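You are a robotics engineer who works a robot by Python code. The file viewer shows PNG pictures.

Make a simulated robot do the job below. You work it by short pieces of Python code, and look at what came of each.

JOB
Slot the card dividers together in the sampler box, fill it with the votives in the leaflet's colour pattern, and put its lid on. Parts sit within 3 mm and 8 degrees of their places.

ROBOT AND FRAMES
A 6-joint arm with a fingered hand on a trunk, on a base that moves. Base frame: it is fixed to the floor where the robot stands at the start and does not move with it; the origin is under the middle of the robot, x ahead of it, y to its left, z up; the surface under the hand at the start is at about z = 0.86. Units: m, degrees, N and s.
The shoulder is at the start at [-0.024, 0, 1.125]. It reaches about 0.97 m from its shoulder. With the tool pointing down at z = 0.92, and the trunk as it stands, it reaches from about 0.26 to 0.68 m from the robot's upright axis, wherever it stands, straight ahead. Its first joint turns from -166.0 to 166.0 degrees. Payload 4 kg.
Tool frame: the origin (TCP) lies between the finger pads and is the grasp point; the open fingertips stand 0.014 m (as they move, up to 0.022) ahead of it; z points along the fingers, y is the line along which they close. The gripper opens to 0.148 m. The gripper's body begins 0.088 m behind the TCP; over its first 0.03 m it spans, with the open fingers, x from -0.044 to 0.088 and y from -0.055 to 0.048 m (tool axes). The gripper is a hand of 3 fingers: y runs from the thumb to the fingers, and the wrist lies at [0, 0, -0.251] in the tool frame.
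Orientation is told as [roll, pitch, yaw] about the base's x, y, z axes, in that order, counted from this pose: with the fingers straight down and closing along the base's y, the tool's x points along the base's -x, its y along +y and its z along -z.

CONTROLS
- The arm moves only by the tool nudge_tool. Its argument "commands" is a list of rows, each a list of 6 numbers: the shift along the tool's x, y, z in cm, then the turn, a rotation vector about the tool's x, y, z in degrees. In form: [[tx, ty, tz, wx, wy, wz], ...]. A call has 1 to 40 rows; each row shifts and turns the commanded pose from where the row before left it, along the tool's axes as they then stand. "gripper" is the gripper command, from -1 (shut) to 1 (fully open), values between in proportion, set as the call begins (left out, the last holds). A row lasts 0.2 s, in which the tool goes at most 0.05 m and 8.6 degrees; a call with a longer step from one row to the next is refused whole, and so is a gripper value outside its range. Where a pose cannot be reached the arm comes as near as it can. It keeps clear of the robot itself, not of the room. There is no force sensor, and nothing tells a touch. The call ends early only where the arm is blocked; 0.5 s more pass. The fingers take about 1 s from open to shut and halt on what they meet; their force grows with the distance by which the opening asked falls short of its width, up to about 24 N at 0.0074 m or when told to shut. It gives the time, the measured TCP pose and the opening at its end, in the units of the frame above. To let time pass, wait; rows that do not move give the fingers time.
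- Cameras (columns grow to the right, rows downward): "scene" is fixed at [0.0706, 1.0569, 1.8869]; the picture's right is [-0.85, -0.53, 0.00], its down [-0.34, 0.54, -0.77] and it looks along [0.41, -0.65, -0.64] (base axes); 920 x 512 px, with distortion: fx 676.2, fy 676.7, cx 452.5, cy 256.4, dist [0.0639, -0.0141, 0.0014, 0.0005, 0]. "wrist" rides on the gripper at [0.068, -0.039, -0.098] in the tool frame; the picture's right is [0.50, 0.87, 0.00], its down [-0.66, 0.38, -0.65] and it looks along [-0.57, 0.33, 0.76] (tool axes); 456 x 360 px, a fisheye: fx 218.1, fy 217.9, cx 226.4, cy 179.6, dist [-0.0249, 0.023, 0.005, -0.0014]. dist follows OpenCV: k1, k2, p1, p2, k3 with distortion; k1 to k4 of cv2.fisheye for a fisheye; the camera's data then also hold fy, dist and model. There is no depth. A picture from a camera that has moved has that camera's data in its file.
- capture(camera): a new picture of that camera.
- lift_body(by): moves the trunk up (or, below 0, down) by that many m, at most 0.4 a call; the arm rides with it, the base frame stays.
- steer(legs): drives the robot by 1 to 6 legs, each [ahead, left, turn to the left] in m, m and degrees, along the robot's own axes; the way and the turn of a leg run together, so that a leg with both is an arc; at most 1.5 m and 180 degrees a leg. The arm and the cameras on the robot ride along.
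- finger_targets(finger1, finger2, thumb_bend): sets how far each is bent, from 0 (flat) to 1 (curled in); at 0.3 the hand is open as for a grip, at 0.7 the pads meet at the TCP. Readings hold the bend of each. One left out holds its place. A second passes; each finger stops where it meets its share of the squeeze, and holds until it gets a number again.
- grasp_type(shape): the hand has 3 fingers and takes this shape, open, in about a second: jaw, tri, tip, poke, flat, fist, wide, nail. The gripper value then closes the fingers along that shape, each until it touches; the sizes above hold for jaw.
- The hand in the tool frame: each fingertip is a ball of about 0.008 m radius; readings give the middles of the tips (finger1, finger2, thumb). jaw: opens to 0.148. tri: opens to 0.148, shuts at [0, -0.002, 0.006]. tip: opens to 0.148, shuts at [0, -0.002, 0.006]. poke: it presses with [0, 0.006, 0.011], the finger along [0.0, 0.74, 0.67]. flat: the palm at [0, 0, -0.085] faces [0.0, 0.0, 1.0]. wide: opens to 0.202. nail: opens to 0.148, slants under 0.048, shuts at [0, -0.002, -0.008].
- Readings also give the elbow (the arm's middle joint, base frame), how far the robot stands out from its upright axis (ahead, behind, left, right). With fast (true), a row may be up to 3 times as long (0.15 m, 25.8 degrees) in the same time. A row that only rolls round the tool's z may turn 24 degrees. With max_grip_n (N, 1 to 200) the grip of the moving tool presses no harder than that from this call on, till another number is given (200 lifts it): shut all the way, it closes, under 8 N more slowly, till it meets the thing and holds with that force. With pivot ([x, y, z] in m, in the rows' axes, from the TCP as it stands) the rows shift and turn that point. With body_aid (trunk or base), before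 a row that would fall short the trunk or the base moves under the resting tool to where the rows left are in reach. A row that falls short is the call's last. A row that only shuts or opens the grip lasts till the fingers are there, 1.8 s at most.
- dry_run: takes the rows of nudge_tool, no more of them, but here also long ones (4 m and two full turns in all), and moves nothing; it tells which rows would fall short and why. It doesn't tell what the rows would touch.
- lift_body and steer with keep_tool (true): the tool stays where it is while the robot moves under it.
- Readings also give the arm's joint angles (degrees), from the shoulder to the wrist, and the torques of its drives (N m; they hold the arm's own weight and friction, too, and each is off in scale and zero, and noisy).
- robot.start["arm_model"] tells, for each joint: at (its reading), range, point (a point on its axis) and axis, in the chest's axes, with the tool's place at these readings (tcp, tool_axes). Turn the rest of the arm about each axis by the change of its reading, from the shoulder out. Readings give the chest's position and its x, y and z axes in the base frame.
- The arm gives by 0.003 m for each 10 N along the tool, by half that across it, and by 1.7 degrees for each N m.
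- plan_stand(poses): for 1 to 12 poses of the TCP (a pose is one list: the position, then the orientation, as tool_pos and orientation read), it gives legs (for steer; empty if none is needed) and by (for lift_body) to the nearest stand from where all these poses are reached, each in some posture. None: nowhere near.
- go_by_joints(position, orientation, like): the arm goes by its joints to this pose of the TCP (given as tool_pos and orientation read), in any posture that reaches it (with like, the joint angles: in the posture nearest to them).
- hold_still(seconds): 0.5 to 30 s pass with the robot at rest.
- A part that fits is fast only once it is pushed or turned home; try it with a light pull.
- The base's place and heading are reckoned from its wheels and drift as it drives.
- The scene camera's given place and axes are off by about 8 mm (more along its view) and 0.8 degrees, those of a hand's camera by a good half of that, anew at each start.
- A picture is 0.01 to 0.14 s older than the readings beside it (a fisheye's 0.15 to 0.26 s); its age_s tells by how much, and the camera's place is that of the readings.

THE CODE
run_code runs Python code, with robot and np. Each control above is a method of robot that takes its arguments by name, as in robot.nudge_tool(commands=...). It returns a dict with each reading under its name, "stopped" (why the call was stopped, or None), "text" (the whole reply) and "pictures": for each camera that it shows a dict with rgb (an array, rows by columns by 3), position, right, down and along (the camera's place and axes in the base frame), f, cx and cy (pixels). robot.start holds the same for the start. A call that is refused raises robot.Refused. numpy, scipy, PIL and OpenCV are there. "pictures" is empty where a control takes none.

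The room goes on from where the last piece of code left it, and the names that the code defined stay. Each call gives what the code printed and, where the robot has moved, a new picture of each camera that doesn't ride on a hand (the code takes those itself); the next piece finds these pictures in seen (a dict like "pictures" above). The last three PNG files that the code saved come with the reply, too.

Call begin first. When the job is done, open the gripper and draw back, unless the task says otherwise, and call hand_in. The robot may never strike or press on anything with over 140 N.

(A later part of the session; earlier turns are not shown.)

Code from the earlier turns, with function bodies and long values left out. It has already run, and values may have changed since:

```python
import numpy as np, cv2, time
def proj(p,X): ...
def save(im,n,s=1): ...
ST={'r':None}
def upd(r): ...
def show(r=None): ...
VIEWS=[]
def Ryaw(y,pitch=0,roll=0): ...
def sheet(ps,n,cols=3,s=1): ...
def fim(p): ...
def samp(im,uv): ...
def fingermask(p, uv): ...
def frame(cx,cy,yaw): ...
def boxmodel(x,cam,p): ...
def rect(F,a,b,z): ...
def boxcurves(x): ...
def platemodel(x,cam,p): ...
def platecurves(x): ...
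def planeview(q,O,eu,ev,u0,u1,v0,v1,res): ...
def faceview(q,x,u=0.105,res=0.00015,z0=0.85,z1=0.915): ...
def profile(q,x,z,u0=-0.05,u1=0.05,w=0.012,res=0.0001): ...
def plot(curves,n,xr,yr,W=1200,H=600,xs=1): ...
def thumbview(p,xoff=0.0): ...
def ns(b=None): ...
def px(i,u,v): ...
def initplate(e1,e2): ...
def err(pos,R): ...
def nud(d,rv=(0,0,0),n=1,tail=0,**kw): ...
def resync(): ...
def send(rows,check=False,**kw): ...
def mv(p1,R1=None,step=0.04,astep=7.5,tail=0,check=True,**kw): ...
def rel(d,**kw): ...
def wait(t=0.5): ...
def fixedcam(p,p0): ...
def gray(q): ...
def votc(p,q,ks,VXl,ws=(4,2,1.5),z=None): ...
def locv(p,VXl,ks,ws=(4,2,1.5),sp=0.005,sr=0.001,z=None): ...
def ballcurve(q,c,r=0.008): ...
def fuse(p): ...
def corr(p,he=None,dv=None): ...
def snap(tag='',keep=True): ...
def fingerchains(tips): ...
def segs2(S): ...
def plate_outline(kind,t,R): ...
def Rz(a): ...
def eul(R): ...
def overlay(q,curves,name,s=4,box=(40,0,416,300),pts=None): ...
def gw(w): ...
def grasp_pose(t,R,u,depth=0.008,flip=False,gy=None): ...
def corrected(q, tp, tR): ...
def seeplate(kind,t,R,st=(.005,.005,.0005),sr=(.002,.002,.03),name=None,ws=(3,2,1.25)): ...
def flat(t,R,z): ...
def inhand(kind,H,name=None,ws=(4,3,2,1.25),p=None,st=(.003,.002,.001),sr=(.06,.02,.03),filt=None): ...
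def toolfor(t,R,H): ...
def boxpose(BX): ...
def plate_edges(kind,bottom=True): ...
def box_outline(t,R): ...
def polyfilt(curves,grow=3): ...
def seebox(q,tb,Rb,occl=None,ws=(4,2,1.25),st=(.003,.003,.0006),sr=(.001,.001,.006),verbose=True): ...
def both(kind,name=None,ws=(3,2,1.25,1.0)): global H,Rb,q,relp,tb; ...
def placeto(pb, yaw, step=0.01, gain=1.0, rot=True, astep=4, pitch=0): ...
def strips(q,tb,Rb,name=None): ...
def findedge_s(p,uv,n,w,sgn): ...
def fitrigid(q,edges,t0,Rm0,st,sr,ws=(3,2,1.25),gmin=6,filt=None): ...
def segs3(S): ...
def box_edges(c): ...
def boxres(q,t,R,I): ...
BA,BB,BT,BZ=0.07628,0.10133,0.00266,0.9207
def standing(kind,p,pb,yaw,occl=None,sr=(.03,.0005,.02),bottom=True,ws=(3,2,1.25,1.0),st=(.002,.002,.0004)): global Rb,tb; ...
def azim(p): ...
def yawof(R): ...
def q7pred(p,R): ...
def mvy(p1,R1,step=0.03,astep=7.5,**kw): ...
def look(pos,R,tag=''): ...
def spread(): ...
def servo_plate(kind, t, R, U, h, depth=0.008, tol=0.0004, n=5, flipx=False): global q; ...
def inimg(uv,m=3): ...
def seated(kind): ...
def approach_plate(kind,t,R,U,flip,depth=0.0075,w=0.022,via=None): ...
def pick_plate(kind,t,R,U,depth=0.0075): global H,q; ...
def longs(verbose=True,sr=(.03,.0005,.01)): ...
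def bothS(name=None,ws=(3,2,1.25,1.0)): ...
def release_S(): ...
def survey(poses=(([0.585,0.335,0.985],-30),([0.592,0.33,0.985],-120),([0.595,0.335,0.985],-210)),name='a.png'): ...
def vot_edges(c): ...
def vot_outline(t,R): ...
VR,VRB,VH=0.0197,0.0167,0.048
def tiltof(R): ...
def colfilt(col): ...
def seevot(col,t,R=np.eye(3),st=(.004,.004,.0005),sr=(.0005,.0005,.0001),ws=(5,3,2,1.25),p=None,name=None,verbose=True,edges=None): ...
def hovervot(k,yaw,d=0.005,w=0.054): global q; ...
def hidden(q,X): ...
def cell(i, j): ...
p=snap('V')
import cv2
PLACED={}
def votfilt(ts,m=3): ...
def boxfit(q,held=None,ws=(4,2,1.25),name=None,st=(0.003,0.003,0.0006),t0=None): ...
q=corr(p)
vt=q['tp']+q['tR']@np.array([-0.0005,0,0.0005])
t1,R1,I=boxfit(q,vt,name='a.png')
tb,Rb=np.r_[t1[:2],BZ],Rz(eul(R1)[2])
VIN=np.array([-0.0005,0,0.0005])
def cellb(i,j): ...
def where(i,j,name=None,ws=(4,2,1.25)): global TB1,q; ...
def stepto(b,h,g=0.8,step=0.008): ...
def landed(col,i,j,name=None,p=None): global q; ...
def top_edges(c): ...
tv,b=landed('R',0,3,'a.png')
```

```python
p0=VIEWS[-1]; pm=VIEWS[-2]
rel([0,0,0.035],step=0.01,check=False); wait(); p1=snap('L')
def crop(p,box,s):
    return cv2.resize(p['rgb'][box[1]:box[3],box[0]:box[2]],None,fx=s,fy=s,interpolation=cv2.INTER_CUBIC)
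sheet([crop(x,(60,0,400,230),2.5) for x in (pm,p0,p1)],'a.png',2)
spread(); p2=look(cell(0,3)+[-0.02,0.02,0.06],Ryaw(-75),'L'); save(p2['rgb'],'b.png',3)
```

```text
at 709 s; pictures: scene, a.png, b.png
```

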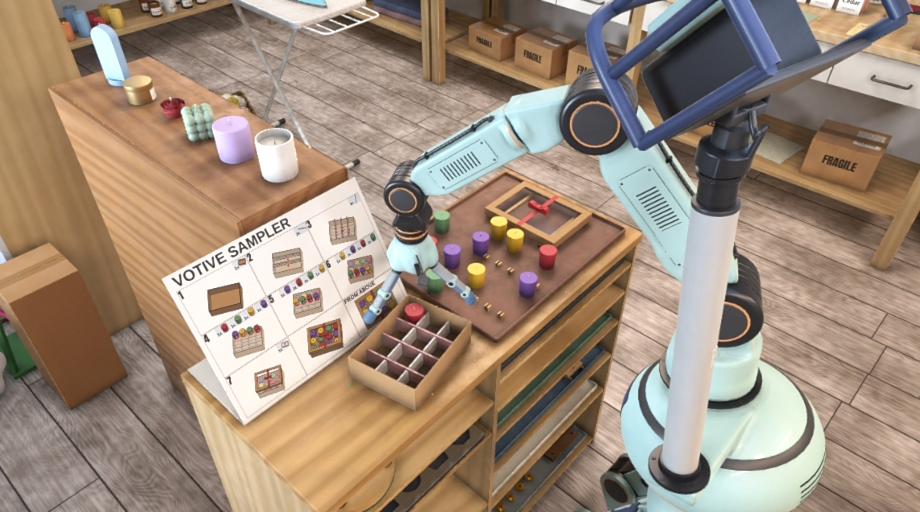

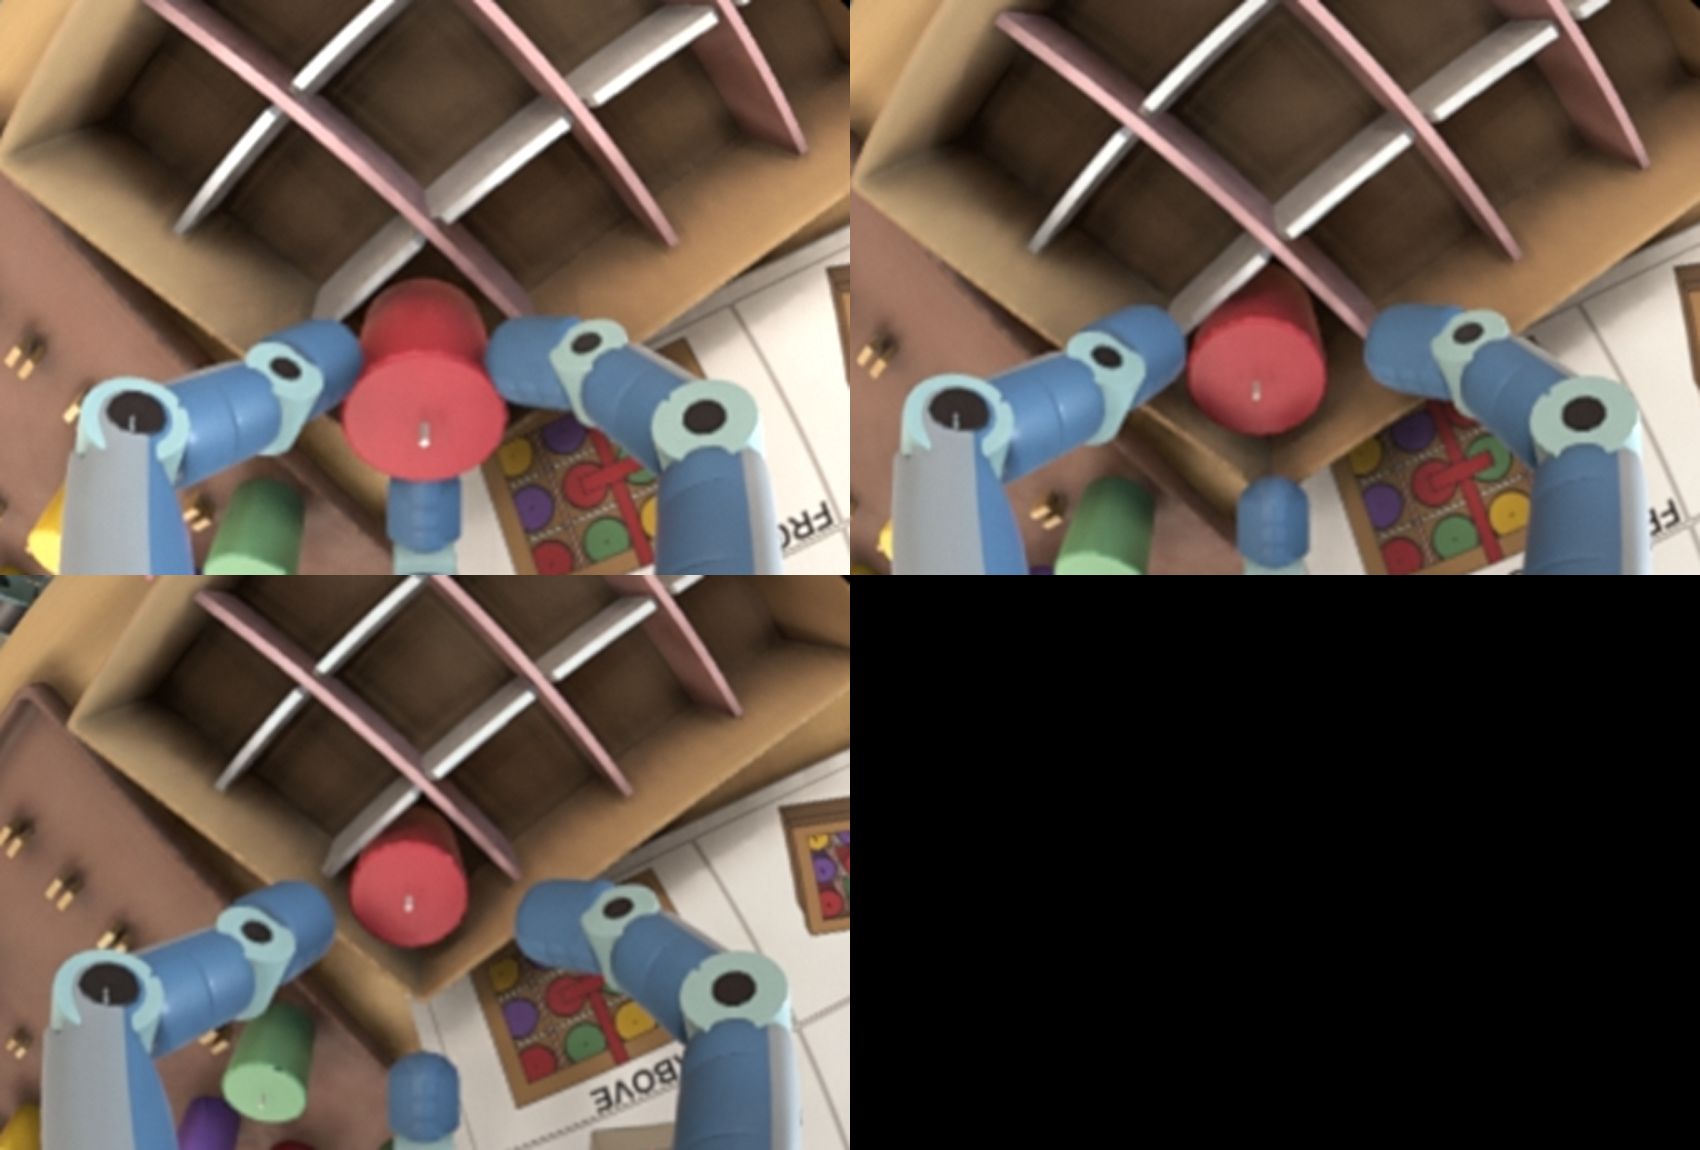

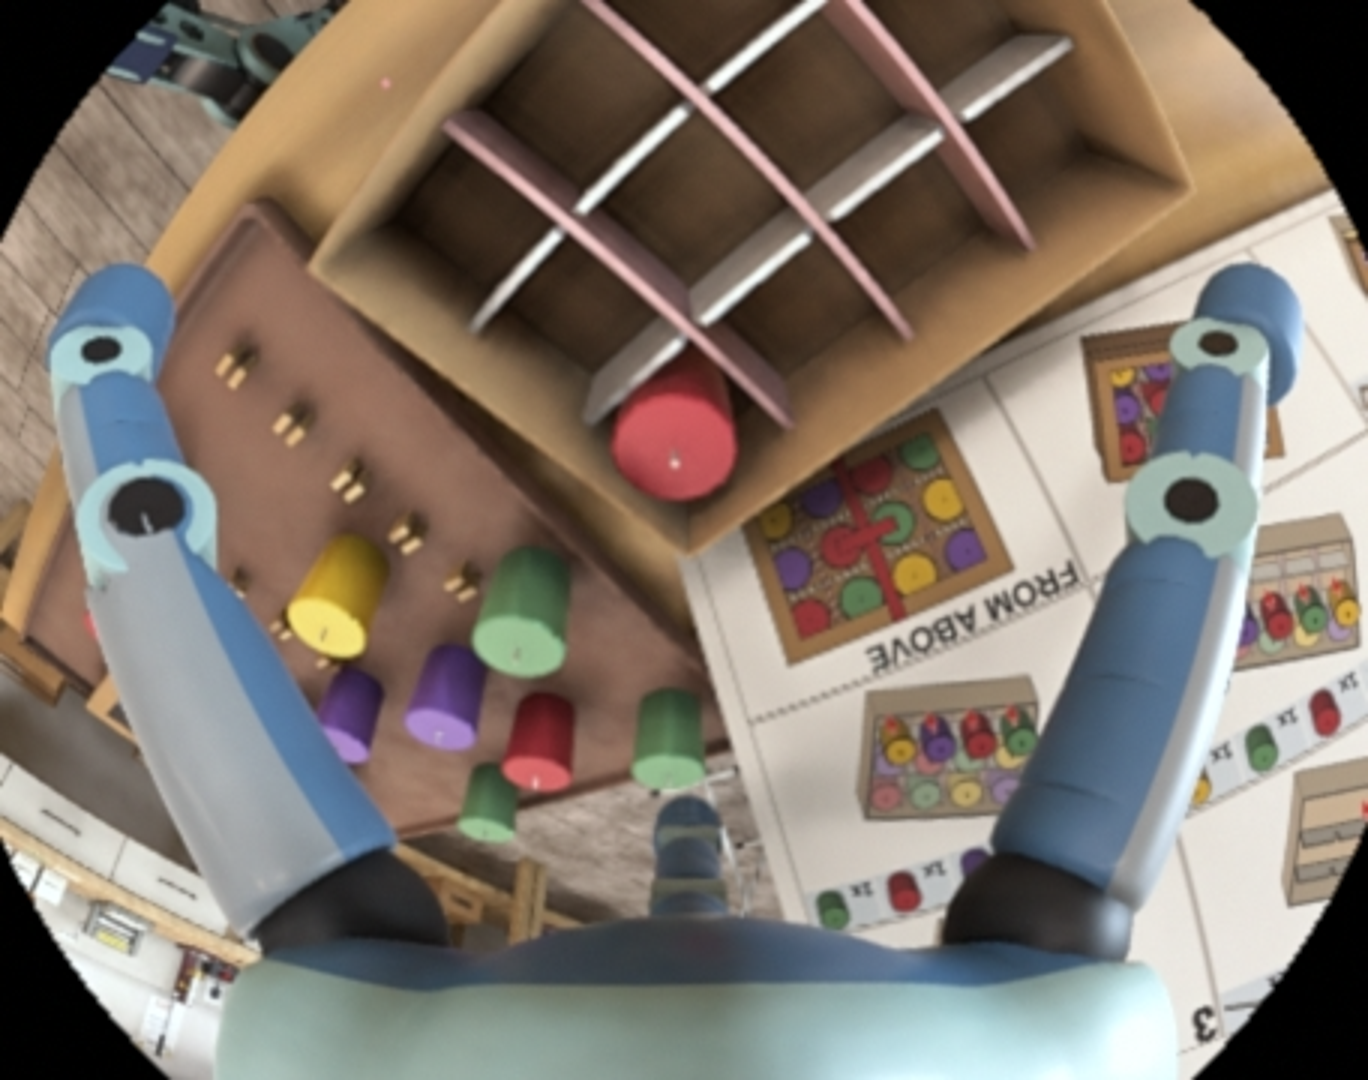

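```python
ims=[]
for p in (pm,p0,p1,p2):
    q=corr(p); print('tp',p['tp'],eul(p['tR']))
    g=cell(0,3)+[0,0,-0.0115]
    if p is pm: g=q['tp']+q['tR']@VIN
    t,R,I=boxfit(q,g,ws=(9,6,4,2,1.25),st=(.006,.006,.0006))
    cv=box_outline(t,R)
    if p is not pm:
        g=t+R@cellb(0,3)+[-0.002,-0.003,-0.0115]
        tv,Rv,Iv=fitrigid(q,top_edges,g,np.eye(3),(.004,.004,.002),(.05,.05,.0001),ws=(6,4,3,2,1.25),filt=colfilt('R'))
        print('  ',((R.T@(tv-t)-cellb(0,3))*1000).round(1),tiltof(Rv).round(1),Iv['n'],Iv['mad'],np.round(Iv['sd'],2))
        cv=cv+vot_outline(tv,Rv)
    ims.append(overlay(q,cv,None,s=2,pts=I['e'],box=(20,0,440,260)))
sheet(ims,'a.png',2)
```

```text
tp [0.6421 0.2552 0.9336] [-179.913     0.0198  105.1219]
box [0.5942 0.3311 0.92  ] [ 0.   -0.   -1.03] 76 0.15 [0.14 0.25 0.23 0.06 0.06 0.13]
tp [0.6398 0.2551 0.9347] [-179.9699    0.0874  105.1117]
box [0.5953 0.3263 0.9198] [-0.01 -0.01 -0.8 ] 91 0.11 [0.13 0.18 0.18 0.06 0.06 0.09]
   [ -2.8  -3.9 -13.2] [-0.7  1.8] 38 0.27546918849910157 [0.58 0.56 1.2  1.41 1.31 0.01]
tp [0.6414 0.2552 0.9689] [-179.8827    0.0182  105.098 ]
box [0.5961 0.3269 0.9201] [ 0.   -0.   -0.68] 104 0.13 [0.13 0.18 0.23 0.06 0.06 0.09]
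   [ -3.8  -3.4 -11.6] [-0.2  1.6] 42 0.1588742193924941 [0.46 0.44 1.25 1.53 1.48 0.01]
tp [0.6209 0.2754 0.9811] [-179.8592    0.0245  105.1047]
box [0.5963 0.3279 0.921 ] [ 0.01  0.   -0.6 ] 141 0.28 [0.14 0.14 0.17 0.06 0.06 0.09]
   [ -3.4  -4.5 -12.2] [-0.4  0.4] 41 0.18627030626781366 [0.68 0.65 1.42 1.41 1.35 0.01]
at 709 s; pictures: a.png
```

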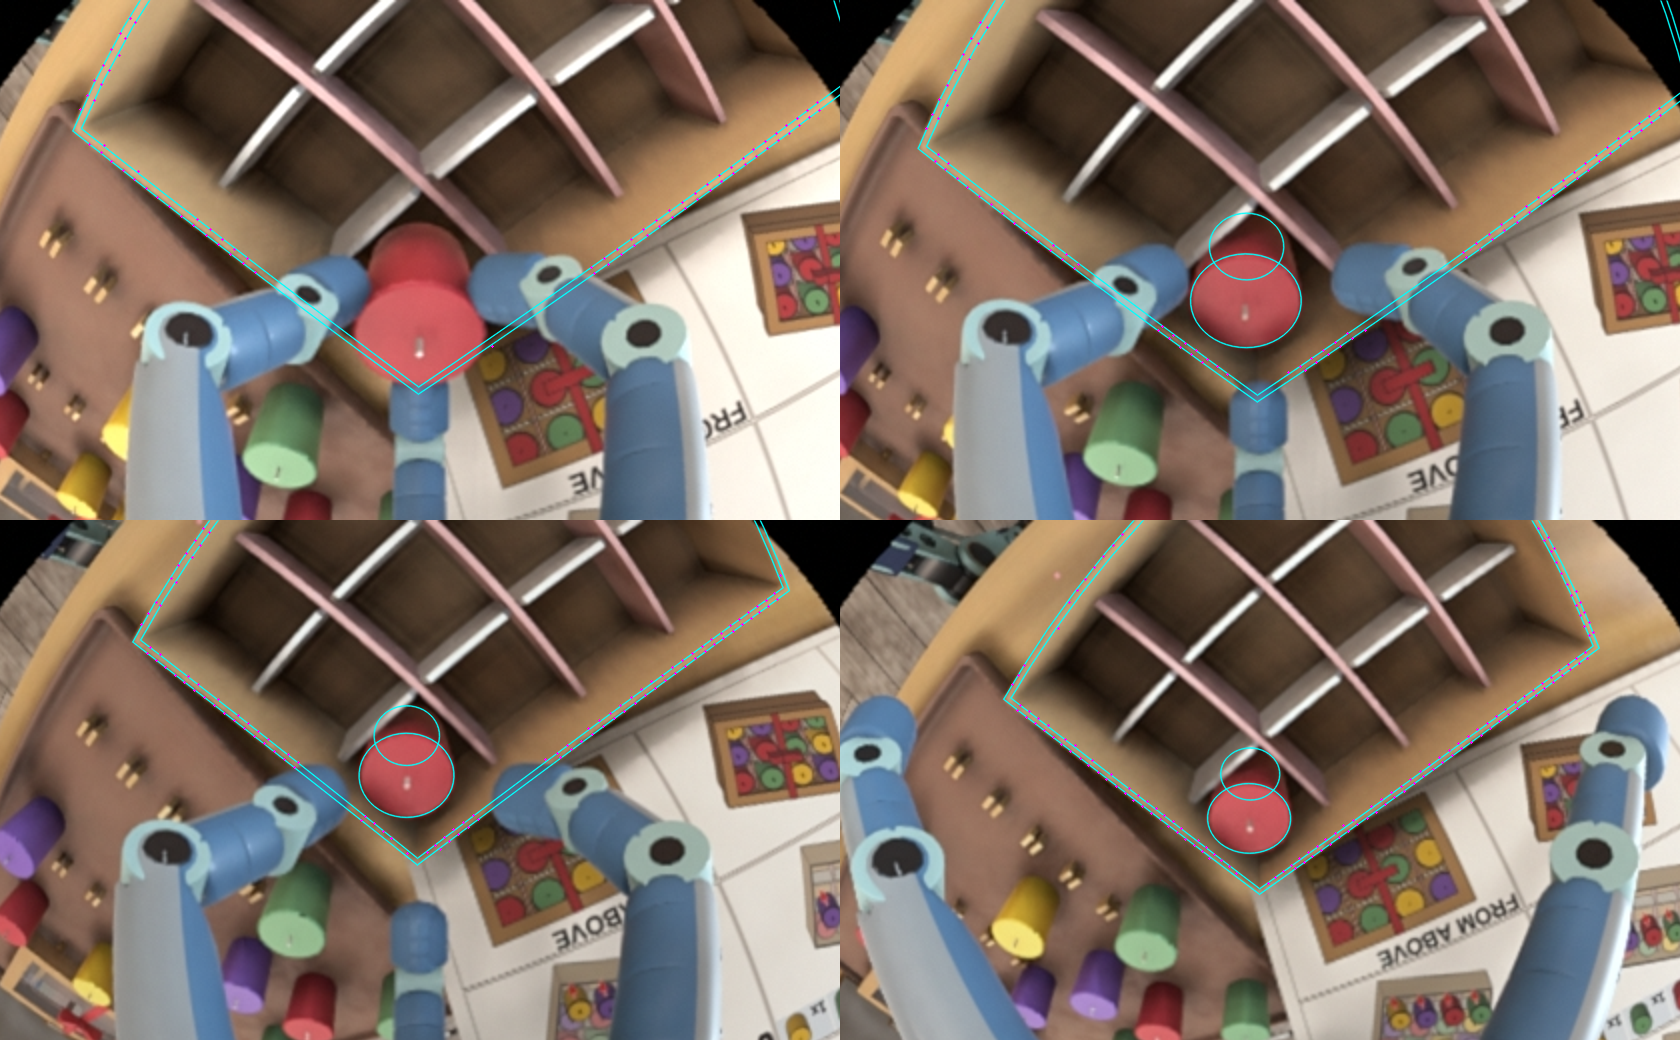

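```python
for p in (pm,p0,p1,p2): print(np.round(p['tips']*1000,1).tolist())
tb,Rb=np.r_[0.5962,0.3274,BZ],Rz(-0.65)
PAT=['PYGR','YGRP','GRPY']
def measure(cells,p=None,name=None,guess={},wsb=(8,5,3,2,1.25),box=(60,0,400,240),s=4):
    global q,TB1
    if p is None: wait(); p=snap('M')
    q=corr(p); t,R,I=boxfit(q,None,ws=wsb,st=(.005,.005,.0006)); TB1=(t,R); cv=box_outline(t,R); out={}; pts=[I['e']]
    for c in cells:
        g=t+R@(cellb(*c)+np.r_[guess.get(c,OFF.get(c,np.zeros(3)))[:2],-0.0118])
        try:
            tv,Rv,Iv=fitrigid(q,top_edges,g,np.eye(3),(.004,.004,.0003),(.0005,.0005,.0001),ws=(7,5,3,2,1.25),filt=colfilt(PAT[c[0]][c[1]]))
        except Exception as e:
            print('  ',c,'fail',e); continue
        b=R.T@(tv-t)-cellb(*c); out[c]=b; cv+=vot_outline(tv,Rv)[:1]; pts.append(Iv['e'])
        print('  ',PAT[c[0]][c[1]],c,(b*1000).round(1),'|%.1f|'%(1000*np.hypot(*b[:2])),Iv['n'],round(Iv['mad'],2))
    im=overlay(q,cv,name,s=s,pts=np.vstack(pts),box=box); LASTIM[0]=im
    return out
LASTIM=[None]; OFF={(0,3):np.array([-0.0034,-0.004,-0.0118])}
PLACED[(0,3)]=cell(0,3)+OFF[(0,3)]
for p in (p0,p1,p2): measure([(0,3)],p)
mv(cell(0,3)+[-0.02,0.0,0.05],Ryaw(-105))
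upd(robot.finger_targets(finger1=0.62)); show(); print(ST['r']['fingertips'])
o=measure([(0,3)],name='a.png')
```

```text
[[21.6, 12.3, 4.5], [-21.7, 12.8, 5.1], [-0.4, -25.5, 5.3]]
[[27.9, 15.7, 6.4], [-28.6, 16.8, 5.7], [0.5, -32.8, 6.2]]
[[27.9, 15.7, 6.4], [-28.6, 16.8, 5.7], [0.5, -32.8, 6.2]]
[[97.2, 56.0, -13.2], [-97.3, 56.2, -14.1], [-0.1, -112.3, -15.2]]
box [0.5953 0.3263 0.9198] [-0.   -0.01 -0.78] 92 0.13 [0.13 0.18 0.17 0.06 0.06 0.09]
   R (0, 3) [ -3.3  -3.  -11.8] |4.4| 32 0.26
box [0.5961 0.327  0.9201] [ 0.   -0.   -0.65] 103 0.12 [0.13 0.18 0.23 0.06 0.06 0.09]
   R (0, 3) [ -3.8  -3.5 -11.7] |5.2| 41 0.23
box [0.5963 0.3279 0.921 ] [ 0.01  0.   -0.57] 141 0.27 [0.14 0.14 0.17 0.06 0.06 0.08]
   R (0, 3) [ -3.7  -4.3 -11.8] |5.7| 39 0.17
t 711.2 pos [0.6251, 0.2516, 0.9717] ori [-0.2, 0.1, -105.0] w 0.1431 bend [0.37, 0.01, 0.0] q [-22.6, 27.1, 0.0, 95.8, -3.6, 50.3, 28.5]
[[0.0562, 0.0332, 0.0135], [-0.0973, 0.0562, -0.0141], [-0.0001, -0.1123, -0.0152]]
box [0.5959 0.3259 0.9205] [-0.   -0.   -0.82] 116 0.2 [0.1  0.19 0.18 0.06 0.06 0.1 ]
   R (0, 3) [ -3.7  -3.5 -11.8] |5.1| 47 0.25
at 712 s; pictures: scene, a.png
```

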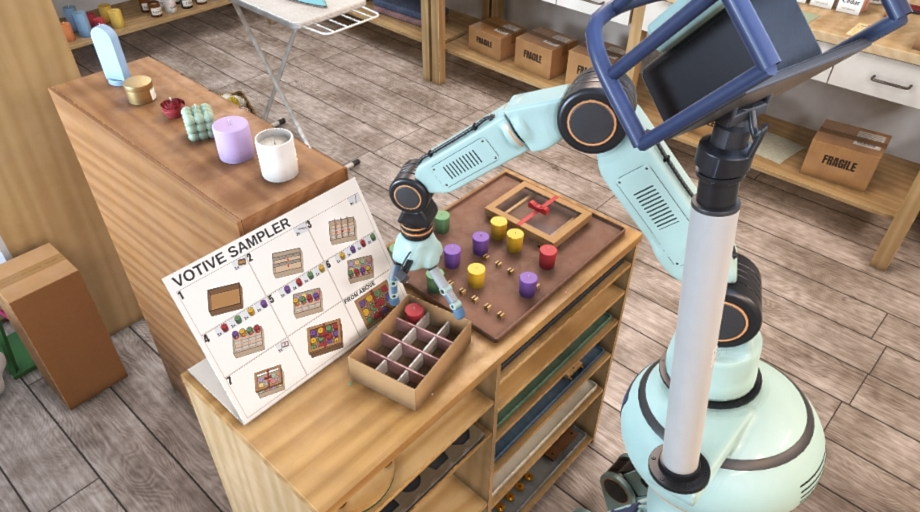

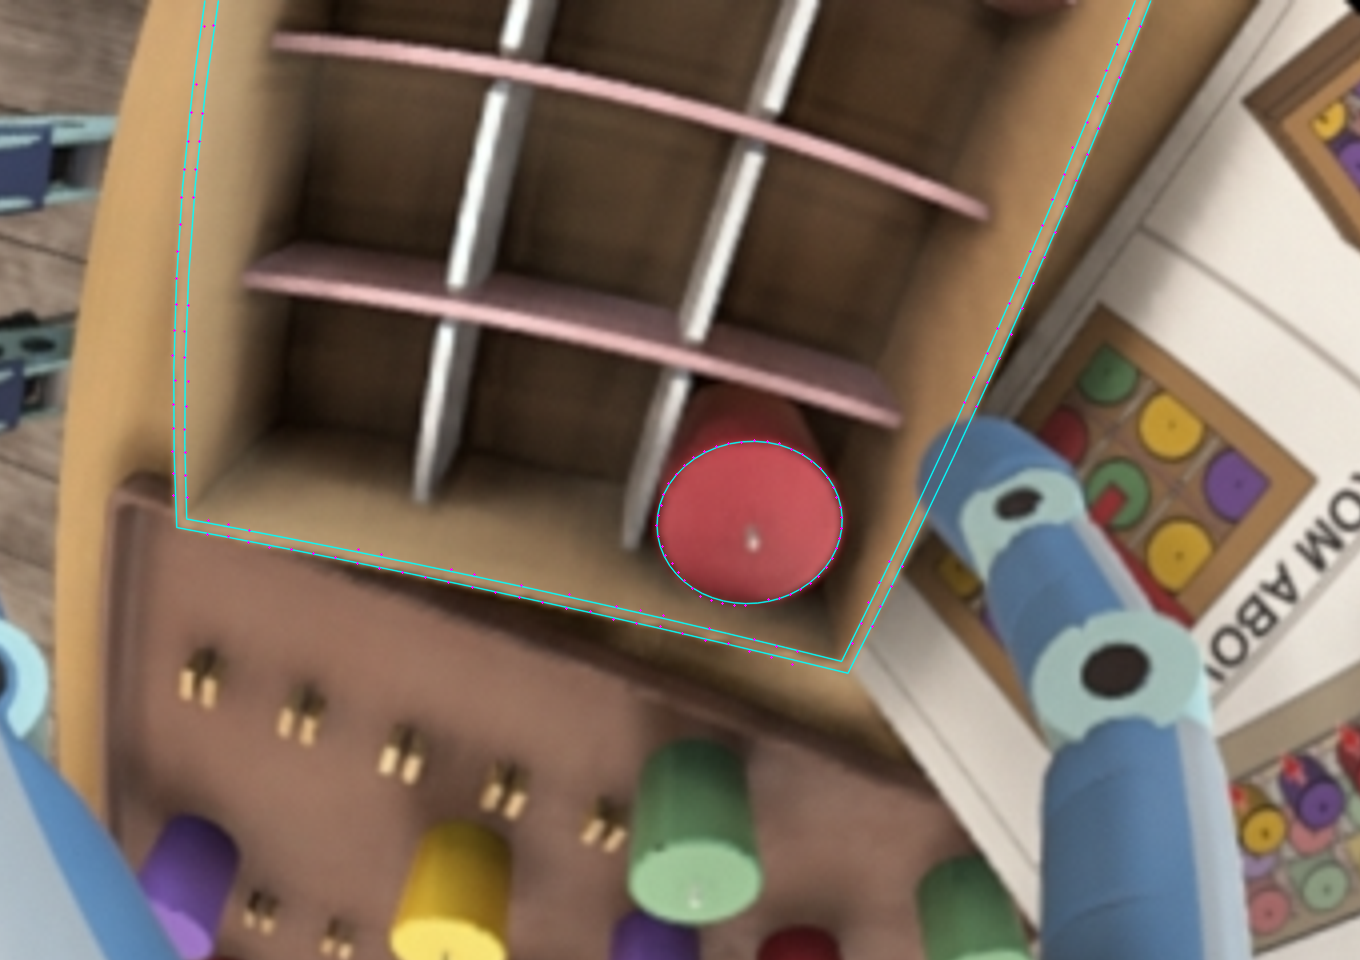

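```python
upd(robot.finger_targets(finger1=0.62)); wait(); show(); print(ST['r']['fingertips'])
OFF[(0,3)]=o[(0,3)]
def tipcell(c,f=0,name=None,meas=True):
    o=measure([c] if meas else [],name=name)
    tip=q['tp']+q['tR']@np.array(q['tips'][f]); t,R=TB1
    b=R.T@(tip-t)-cellb(*c); b[2]-=0.008; print('   tip bottom in cell',(b*1000).round(1),'bend',ST['r'].get('bend',ST['r'].get('bends')), np.round(q['tips'][f]*1000,1))
    return b,o.get(c)
print([k for k in ST['r'].keys()])
b,v=tipcell((0,3))
tgt=np.array([-0.0155,-0.0125,0.012]); rel(Rb@(tgt-b),step=0.012)
b,v=tipcell((0,3))
tgt[2]=-0.004; d=tgt-b; d[:2]*=0.8; rel(Rb@d,step=0.005,check=False)
b,v=tipcell((0,3),name='a.png')
```

```text
t 713.5 pos [0.6251, 0.2516, 0.9717] ori [-0.2, 0.1, -105.0] w 0.1115 bend [0.62, 0.01, 0.0] q [-22.6, 27.1, 0.0, 95.8, -3.6, 50.3, 28.5]
[[0.0199, 0.0122, 0.0068], [-0.0973, 0.0562, -0.0141], [-0.0001, -0.1123, -0.0152]]
['stopped', 'text', 'clock', 'tool_pos', 'orientation', 'gripper_width', 'shape', 'bend', 'fingertips', 'joint angles', 'joint torques', 'elbow', 'trunk travel left (down, up)', 'robot x, y, heading', 'stands out', 'chest position', 'chest axes', 'pictures']
box [0.5959 0.3259 0.9205] [ 0.   -0.   -0.82] 110 0.2 [0.1  0.2  0.18 0.06 0.06 0.11]
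   R (0, 3) [ -3.9  -3.5 -11.8] |5.2| 34 0.22
   tip bottom in cell [-4.1 16.8 35.5] bend [0.62, 0.01, 0.0] [19.9 12.2  6.8]
box [0.5966 0.327  0.9206] [-0.01 -0.   -0.59] 81 0.15 [0.16 0.18 0.19 0.06 0.06 0.13]
   R (0, 3) [ -4.1  -3.3 -11.8] |5.2| 29 0.14
   tip bottom in cell [-16.1 -12.8  11.9] bend [0.62, 0.01, 0.0] [19.9 12.2  6.8]
box [0.5966 0.3266 0.9206] [-0.   -0.   -0.68] 81 0.15 [0.19 0.18 0.21 0.06 0.06 0.13]
   R (0, 3) [ -4.1  -3.4 -11.8] |5.3| 24 0.17
   tip bottom in cell [-14.8 -13.1  -4.8] bend [0.62, 0.01, 0.0] [19.9 12.2  6.8]
at 717 s; pictures: scene, a.png
```

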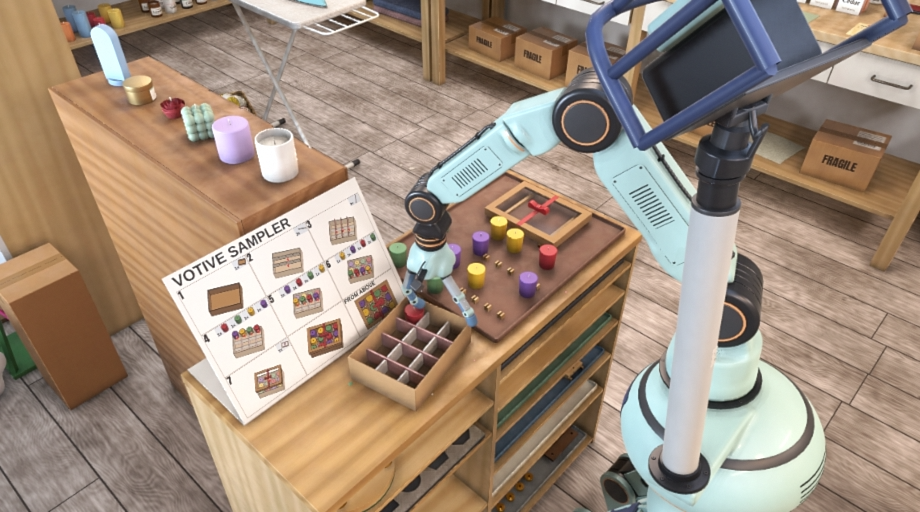

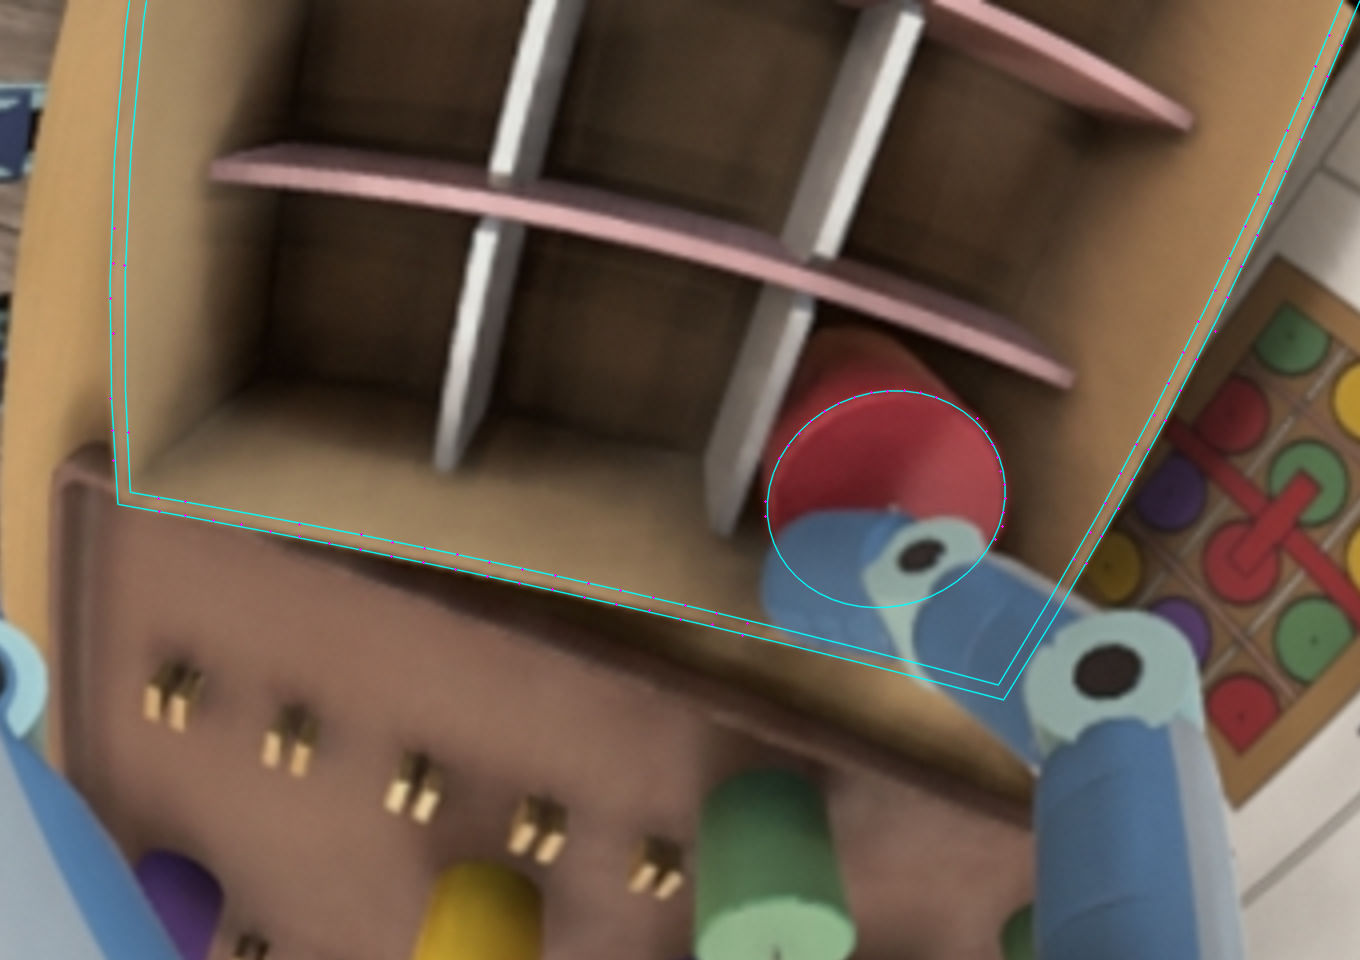

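```python
def rd(): r=ST['r']; print('   ',r['tool_pos'],r['orientation'],r['bend'],r['fingertips'][0],np.round(r['joint torques'],1))
rd()
rel(Rb@np.array([-0.0005,0.0005,-0.0055]),step=0.002,check=False); b,v=tipcell((0,3)); rd()
rel([0,0,-0.0118-b[2]],step=0.001,check=False); b,v=tipcell((0,3)); rd()
rel([0,0,-0.001],step=0.001,check=False); b,v=tipcell((0,3),name='a.png'); rd()
```

```text
[0.6137, 0.2222, 0.9305] [-0.2, 0.1, -105.0] [0.62, 0.01, 0.0] [0.0199, 0.0122, 0.0068] [ -1.1 -18.6  -0.8  -5.5  -0.   -0.    0.1]
box [0.5961 0.3262 0.9202] [-0.01 -0.01 -0.53] 79 0.14 [0.16 0.16 0.17 0.06 0.06 0.13]
   R (0, 3) [ -4.2  -3.  -11.8] |5.2| 20 0.1
   tip bottom in cell [-15.6 -11.9  -9. ] bend [0.62, 0.01, 0.0] [19.9 12.2  6.8]
    [0.6138, 0.2227, 0.927] [-0.2, 0.1, -105.0] [0.62, 0.01, 0.0] [0.0199, 0.0122, 0.0068] [ -1.  -19.   -1.   -5.7  -0.1   0.    0.2]
box [0.597  0.3261 0.921 ] [-0.01 -0.   -0.62] 78 0.11 [0.18 0.16 0.18 0.06 0.06 0.13]
   R (0, 3) [ -4.5  -3.1 -11.8] |5.4| 20 0.16
   tip bottom in cell [-17.1 -12.7  -8.7] bend [0.62, 0.01, 0.0] [18.8 11.2  5.9]
    [0.6126, 0.2229, 0.9268] [0.0, 0.3, -104.9] [0.62, 0.01, 0.0] [0.0188, 0.0112, 0.0059] [ -0.9 -15.5  -1.3  -4.5  -0.   -0.1   0. ]
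box [0.5981 0.3262 0.9204] [-0.   -0.   -0.59] 73 0.13 [0.18 0.16 0.18 0.06 0.06 0.13]
   R (0, 3) [ -4.4  -2.9 -11.8] |5.2| 22 0.13
   tip bottom in cell [-17.8 -12.   -9.2] bend [0.62, 0.01, 0.0] [19.5 10.6  5.4]
    [0.6144, 0.2229, 0.9238] [0.0, 0.3, -104.9] [0.62, 0.01, 0.0] [0.0195, 0.0106, 0.0054] [ -0.9 -15.1  -0.9  -3.8  -0.    0.1   0.1]
at 721 s; pictures: scene, a.png
```

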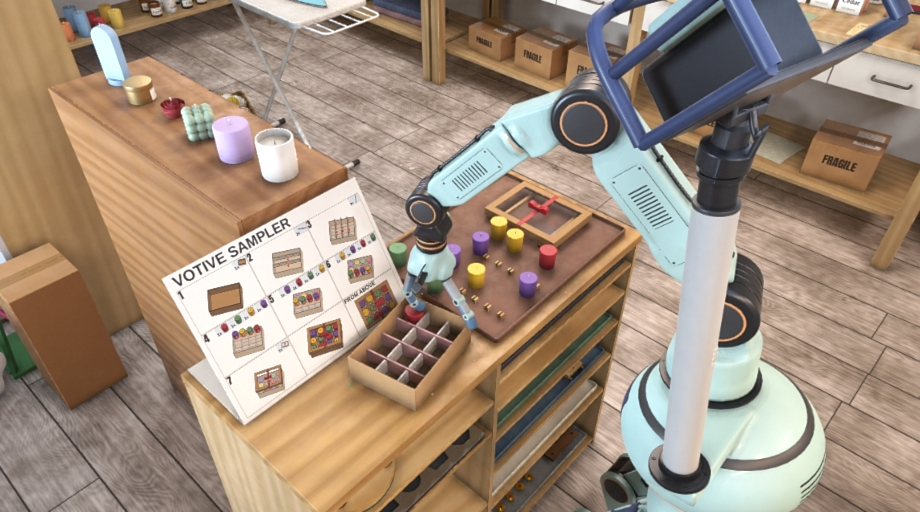

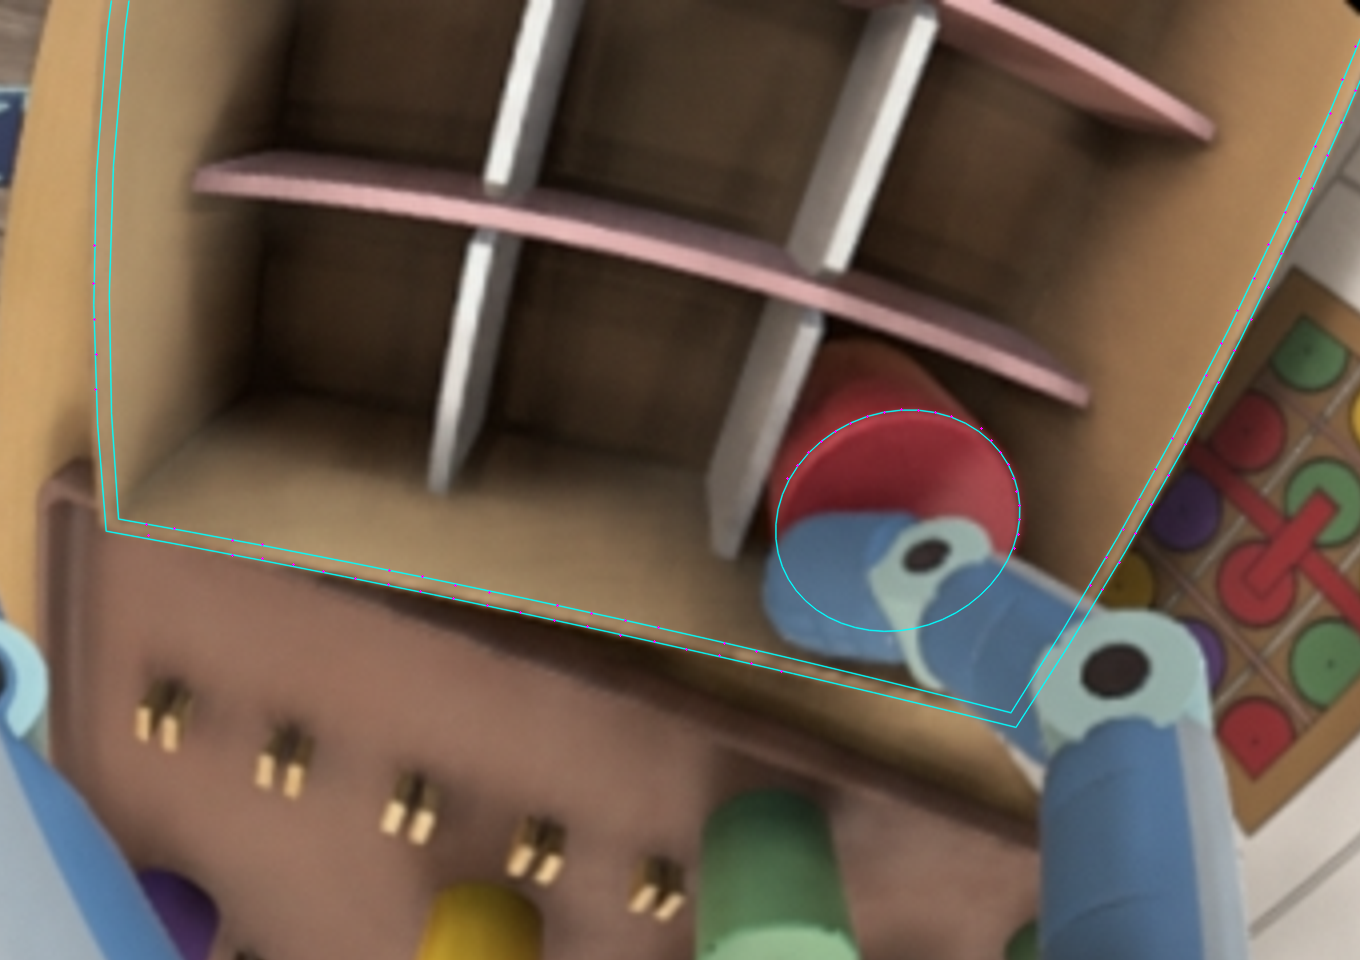

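```python
rel([0,0,0.0022],step=0.001,check=False); b,v=tipcell((0,3)); rd()
rel(Rb@np.array([0.0025,0.002,0]),step=0.001,check=False); b,v=tipcell((0,3)); rd(); i1=LASTIM[0]
rel(Rb@np.array([0.0025,0.002,0]),step=0.001,check=False); b,v=tipcell((0,3)); rd(); i2=LASTIM[0]
rel([0,0,0.008],step=0.002,check=False); b,v=tipcell((0,3)); rd(); i3=LASTIM[0]
sheet([x[200:800,500:1200] for x in (i1,i2,i3)],'a.png',2)
```

```text
box [0.5932 0.3277 0.9212] [-0.01 -0.   -0.54] 76 0.14 [0.16 0.16 0.16 0.06 0.06 0.13]
   R (0, 3) [ -6.1  -4.5 -11.7] |7.6| 26 0.23
   tip bottom in cell [-18.2 -17.8 -10.9] bend [0.65, 0.01, 0.0] [14.1  8.5  5.6]
    [0.6131, 0.2241, 0.9251] [-0.1, 0.2, -104.9] [0.65, 0.01, 0.0] [0.0141, 0.0085, 0.0056] [ -0.8 -18.5  -1.1  -5.1  -0.2  -0.    0.2]
box [0.5968 0.3255 0.9201] [-0.   -0.01 -0.67] 81 0.14 [0.17 0.17 0.18 0.06 0.06 0.13]
   R (0, 3) [ -1.    2.3 -11.8] |2.5| 23 0.17
   tip bottom in cell [-15.6 -11.3  -9.5] bend [0.63, 0.01, 0.0] [18.2 11.1  5.5]
    [0.6152, 0.2241, 0.9246] [-0.2, 0.1, -105.0] [0.63, 0.01, 0.0] [0.0182, 0.0111, 0.0055] [ -1.  -18.4  -1.1  -5.6  -0.   -0.2   0.1]
box [0.5967 0.3259 0.9197] [ 0.   -0.01 -0.7 ] 89 0.17 [0.18 0.18 0.21 0.06 0.06 0.12]
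   R (0, 3) [ -7.   -3.6 -11.8] |7.8| 6 0.17
   tip bottom in cell [-12.2  -5.4  -8.5] bend [0.62, 0.01, 0.0] [21.9 10.4  5. ]
    [0.6187, 0.2265, 0.9242] [-0.2, 0.1, -105.0] [0.62, 0.01, 0.0] [0.0219, 0.0104, 0.005] [ -1.1 -18.8  -1.1  -5.8  -0.1  -0.    0.1]
box [0.596  0.3264 0.9199] [-0.   -0.01 -0.68] 83 0.15 [0.19 0.2  0.25 0.06 0.06 0.12]
   R (0, 3) [ -6.4  -1.7 -11.8] |6.7| 6 0.29
   tip bottom in cell [-12.4  -8.3  -1.7] bend [0.62, 0.01, 0.0] [19.6 10.6  5. ]
    [0.6175, 0.2268, 0.9321] [-0.2, 0.1, -105.0] [0.62, 0.01, 0.0] [0.0196, 0.0106, 0.005] [ -1.2 -18.9  -1.2  -5.9  -0.   -0.    0.1]
at 729 s; pictures: scene, a.png
```

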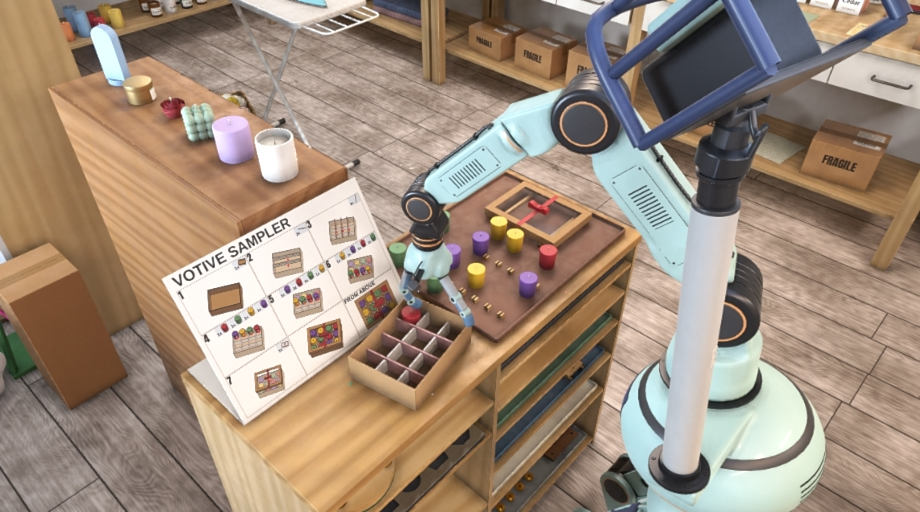

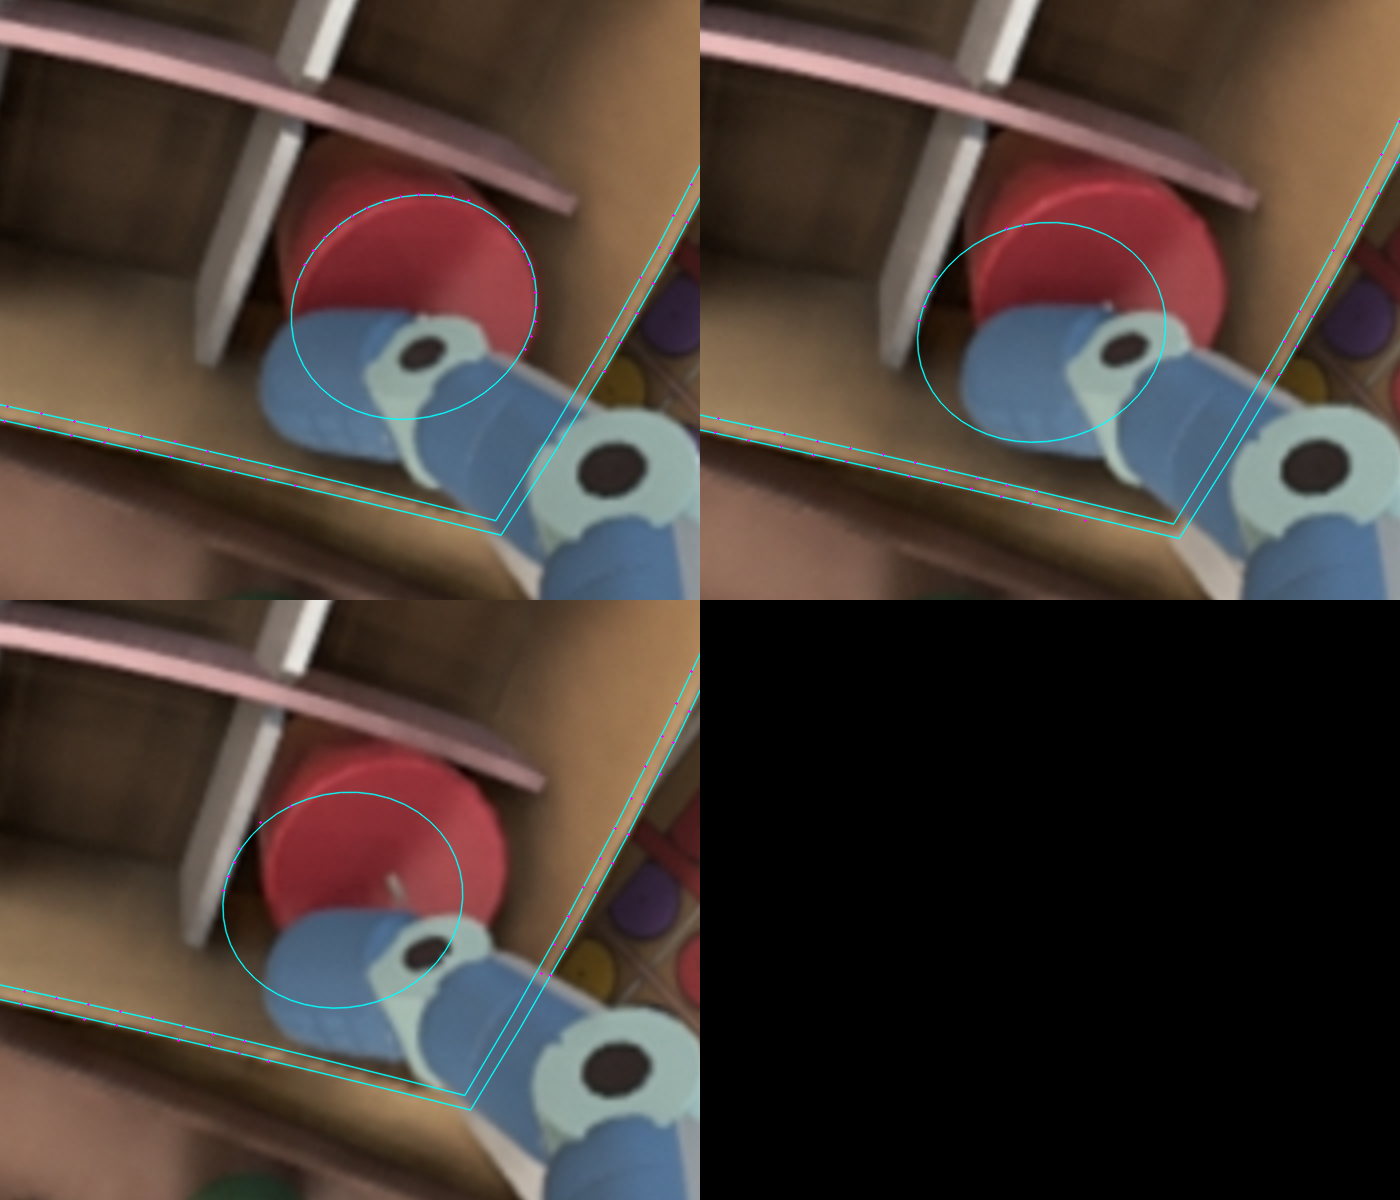

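```python
def coarse(q,t,R,c,rng=0.0075,st=0.00075,z=-0.0118):
    col=PAT[c[0]][c[1]]; a=np.linspace(0,2*np.pi,40,endpoint=False); U=np.c_[np.cos(a),np.sin(a),0*a]; im=fim(q); best=(-1,None)
    c0=t+R@(cellb(*c)+[0,0,z]); vis=~hidden(q,c0+VR*U)
    for dx in np.arange(-rng,rng+1e-9,st):
        for dy in np.arange(-rng,rng+1e-9,st):
            cc=c0+R@np.array([dx,dy,0]); A=samp(im,proj(q,cc+(VR-0.0009)*U[vis])); B=samp(im,proj(q,cc+(VR+0.0009)*U[vis]))
            s=np.sqrt(np.minimum(np.linalg.norm(A-B,axis=1),60)*hue(A,col)).sum()
            if s>best[0]: best=(s,np.array([dx,dy,z]))
    return best[1]
def hue(c,col):
    r,g,bl=c.T
    return {'R':(r>1.55*g)&(r>1.4*bl),'G':(g>1.04*r)&(g>1.1*bl),'Y':(g>1.5*bl)&(g>0.68*r),'P':(bl>1.2*g)&(r>1.1*g)}[col]
def measure(cells,p=None,name=None,wsb=(8,5,3,2,1.25),box=(60,0,400,240),s=4,z=-0.0118,sz=0.0003):
    global q,TB1
    if p is None: wait(); p=snap('M')
    q=corr(p); t,R,I=boxfit(q,None,ws=wsb,st=(.005,.005,.0006)); TB1=(t,R); cv=box_outline(t,R); out={}; pts=[I['e']]
    for c in cells:
        try:
            g=t+R@(cellb(*c)+coarse(q,t,R,c,z=z))
            tv,Rv,Iv=fitrigid(q,top_edges,g,np.eye(3),(.002,.002,sz),(.0005,.0005,.0001),ws=(3,2,1.25),filt=colfilt(PAT[c[0]][c[1]]))
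        except Exception as e:
            print('  ',c,'fail',e); continue
        b=R.T@(tv-t)-cellb(*c); out[c]=b; cv+=vot_outline(tv,Rv)[:1]; pts.append(Iv['e'])
        print('  ',PAT[c[0]][c[1]],c,(b*1000).round(1),'|%.1f|'%(1000*np.hypot(*b[:2])),Iv['n'],round(Iv['mad'],2))
    im=overlay(q,cv,name,s=s,pts=np.vstack(pts),box=box); LASTIM[0]=im
    return out
o=measure([(0,3)],VIEWS[-1])
rel([0,0,0.035],step=0.01); rel([0.025,0,0]); o=measure([(0,3)],name='a.png')
```

```text
box [0.596  0.3264 0.9199] [-0.   -0.01 -0.68] 83 0.15 [0.19 0.2  0.25 0.06 0.06 0.12]
   R (0, 3) [ -3.2   7.7 -11.8] |8.4| 19 0.28
box [0.5969 0.326  0.9202] [ 0.   -0.   -0.68] 95 0.17 [0.14 0.16 0.21 0.06 0.06 0.12]
   R (0, 3) [ -1.8   5.7 -11.7] |6.0| 47 0.25
at 732 s; pictures: scene, a.png
```

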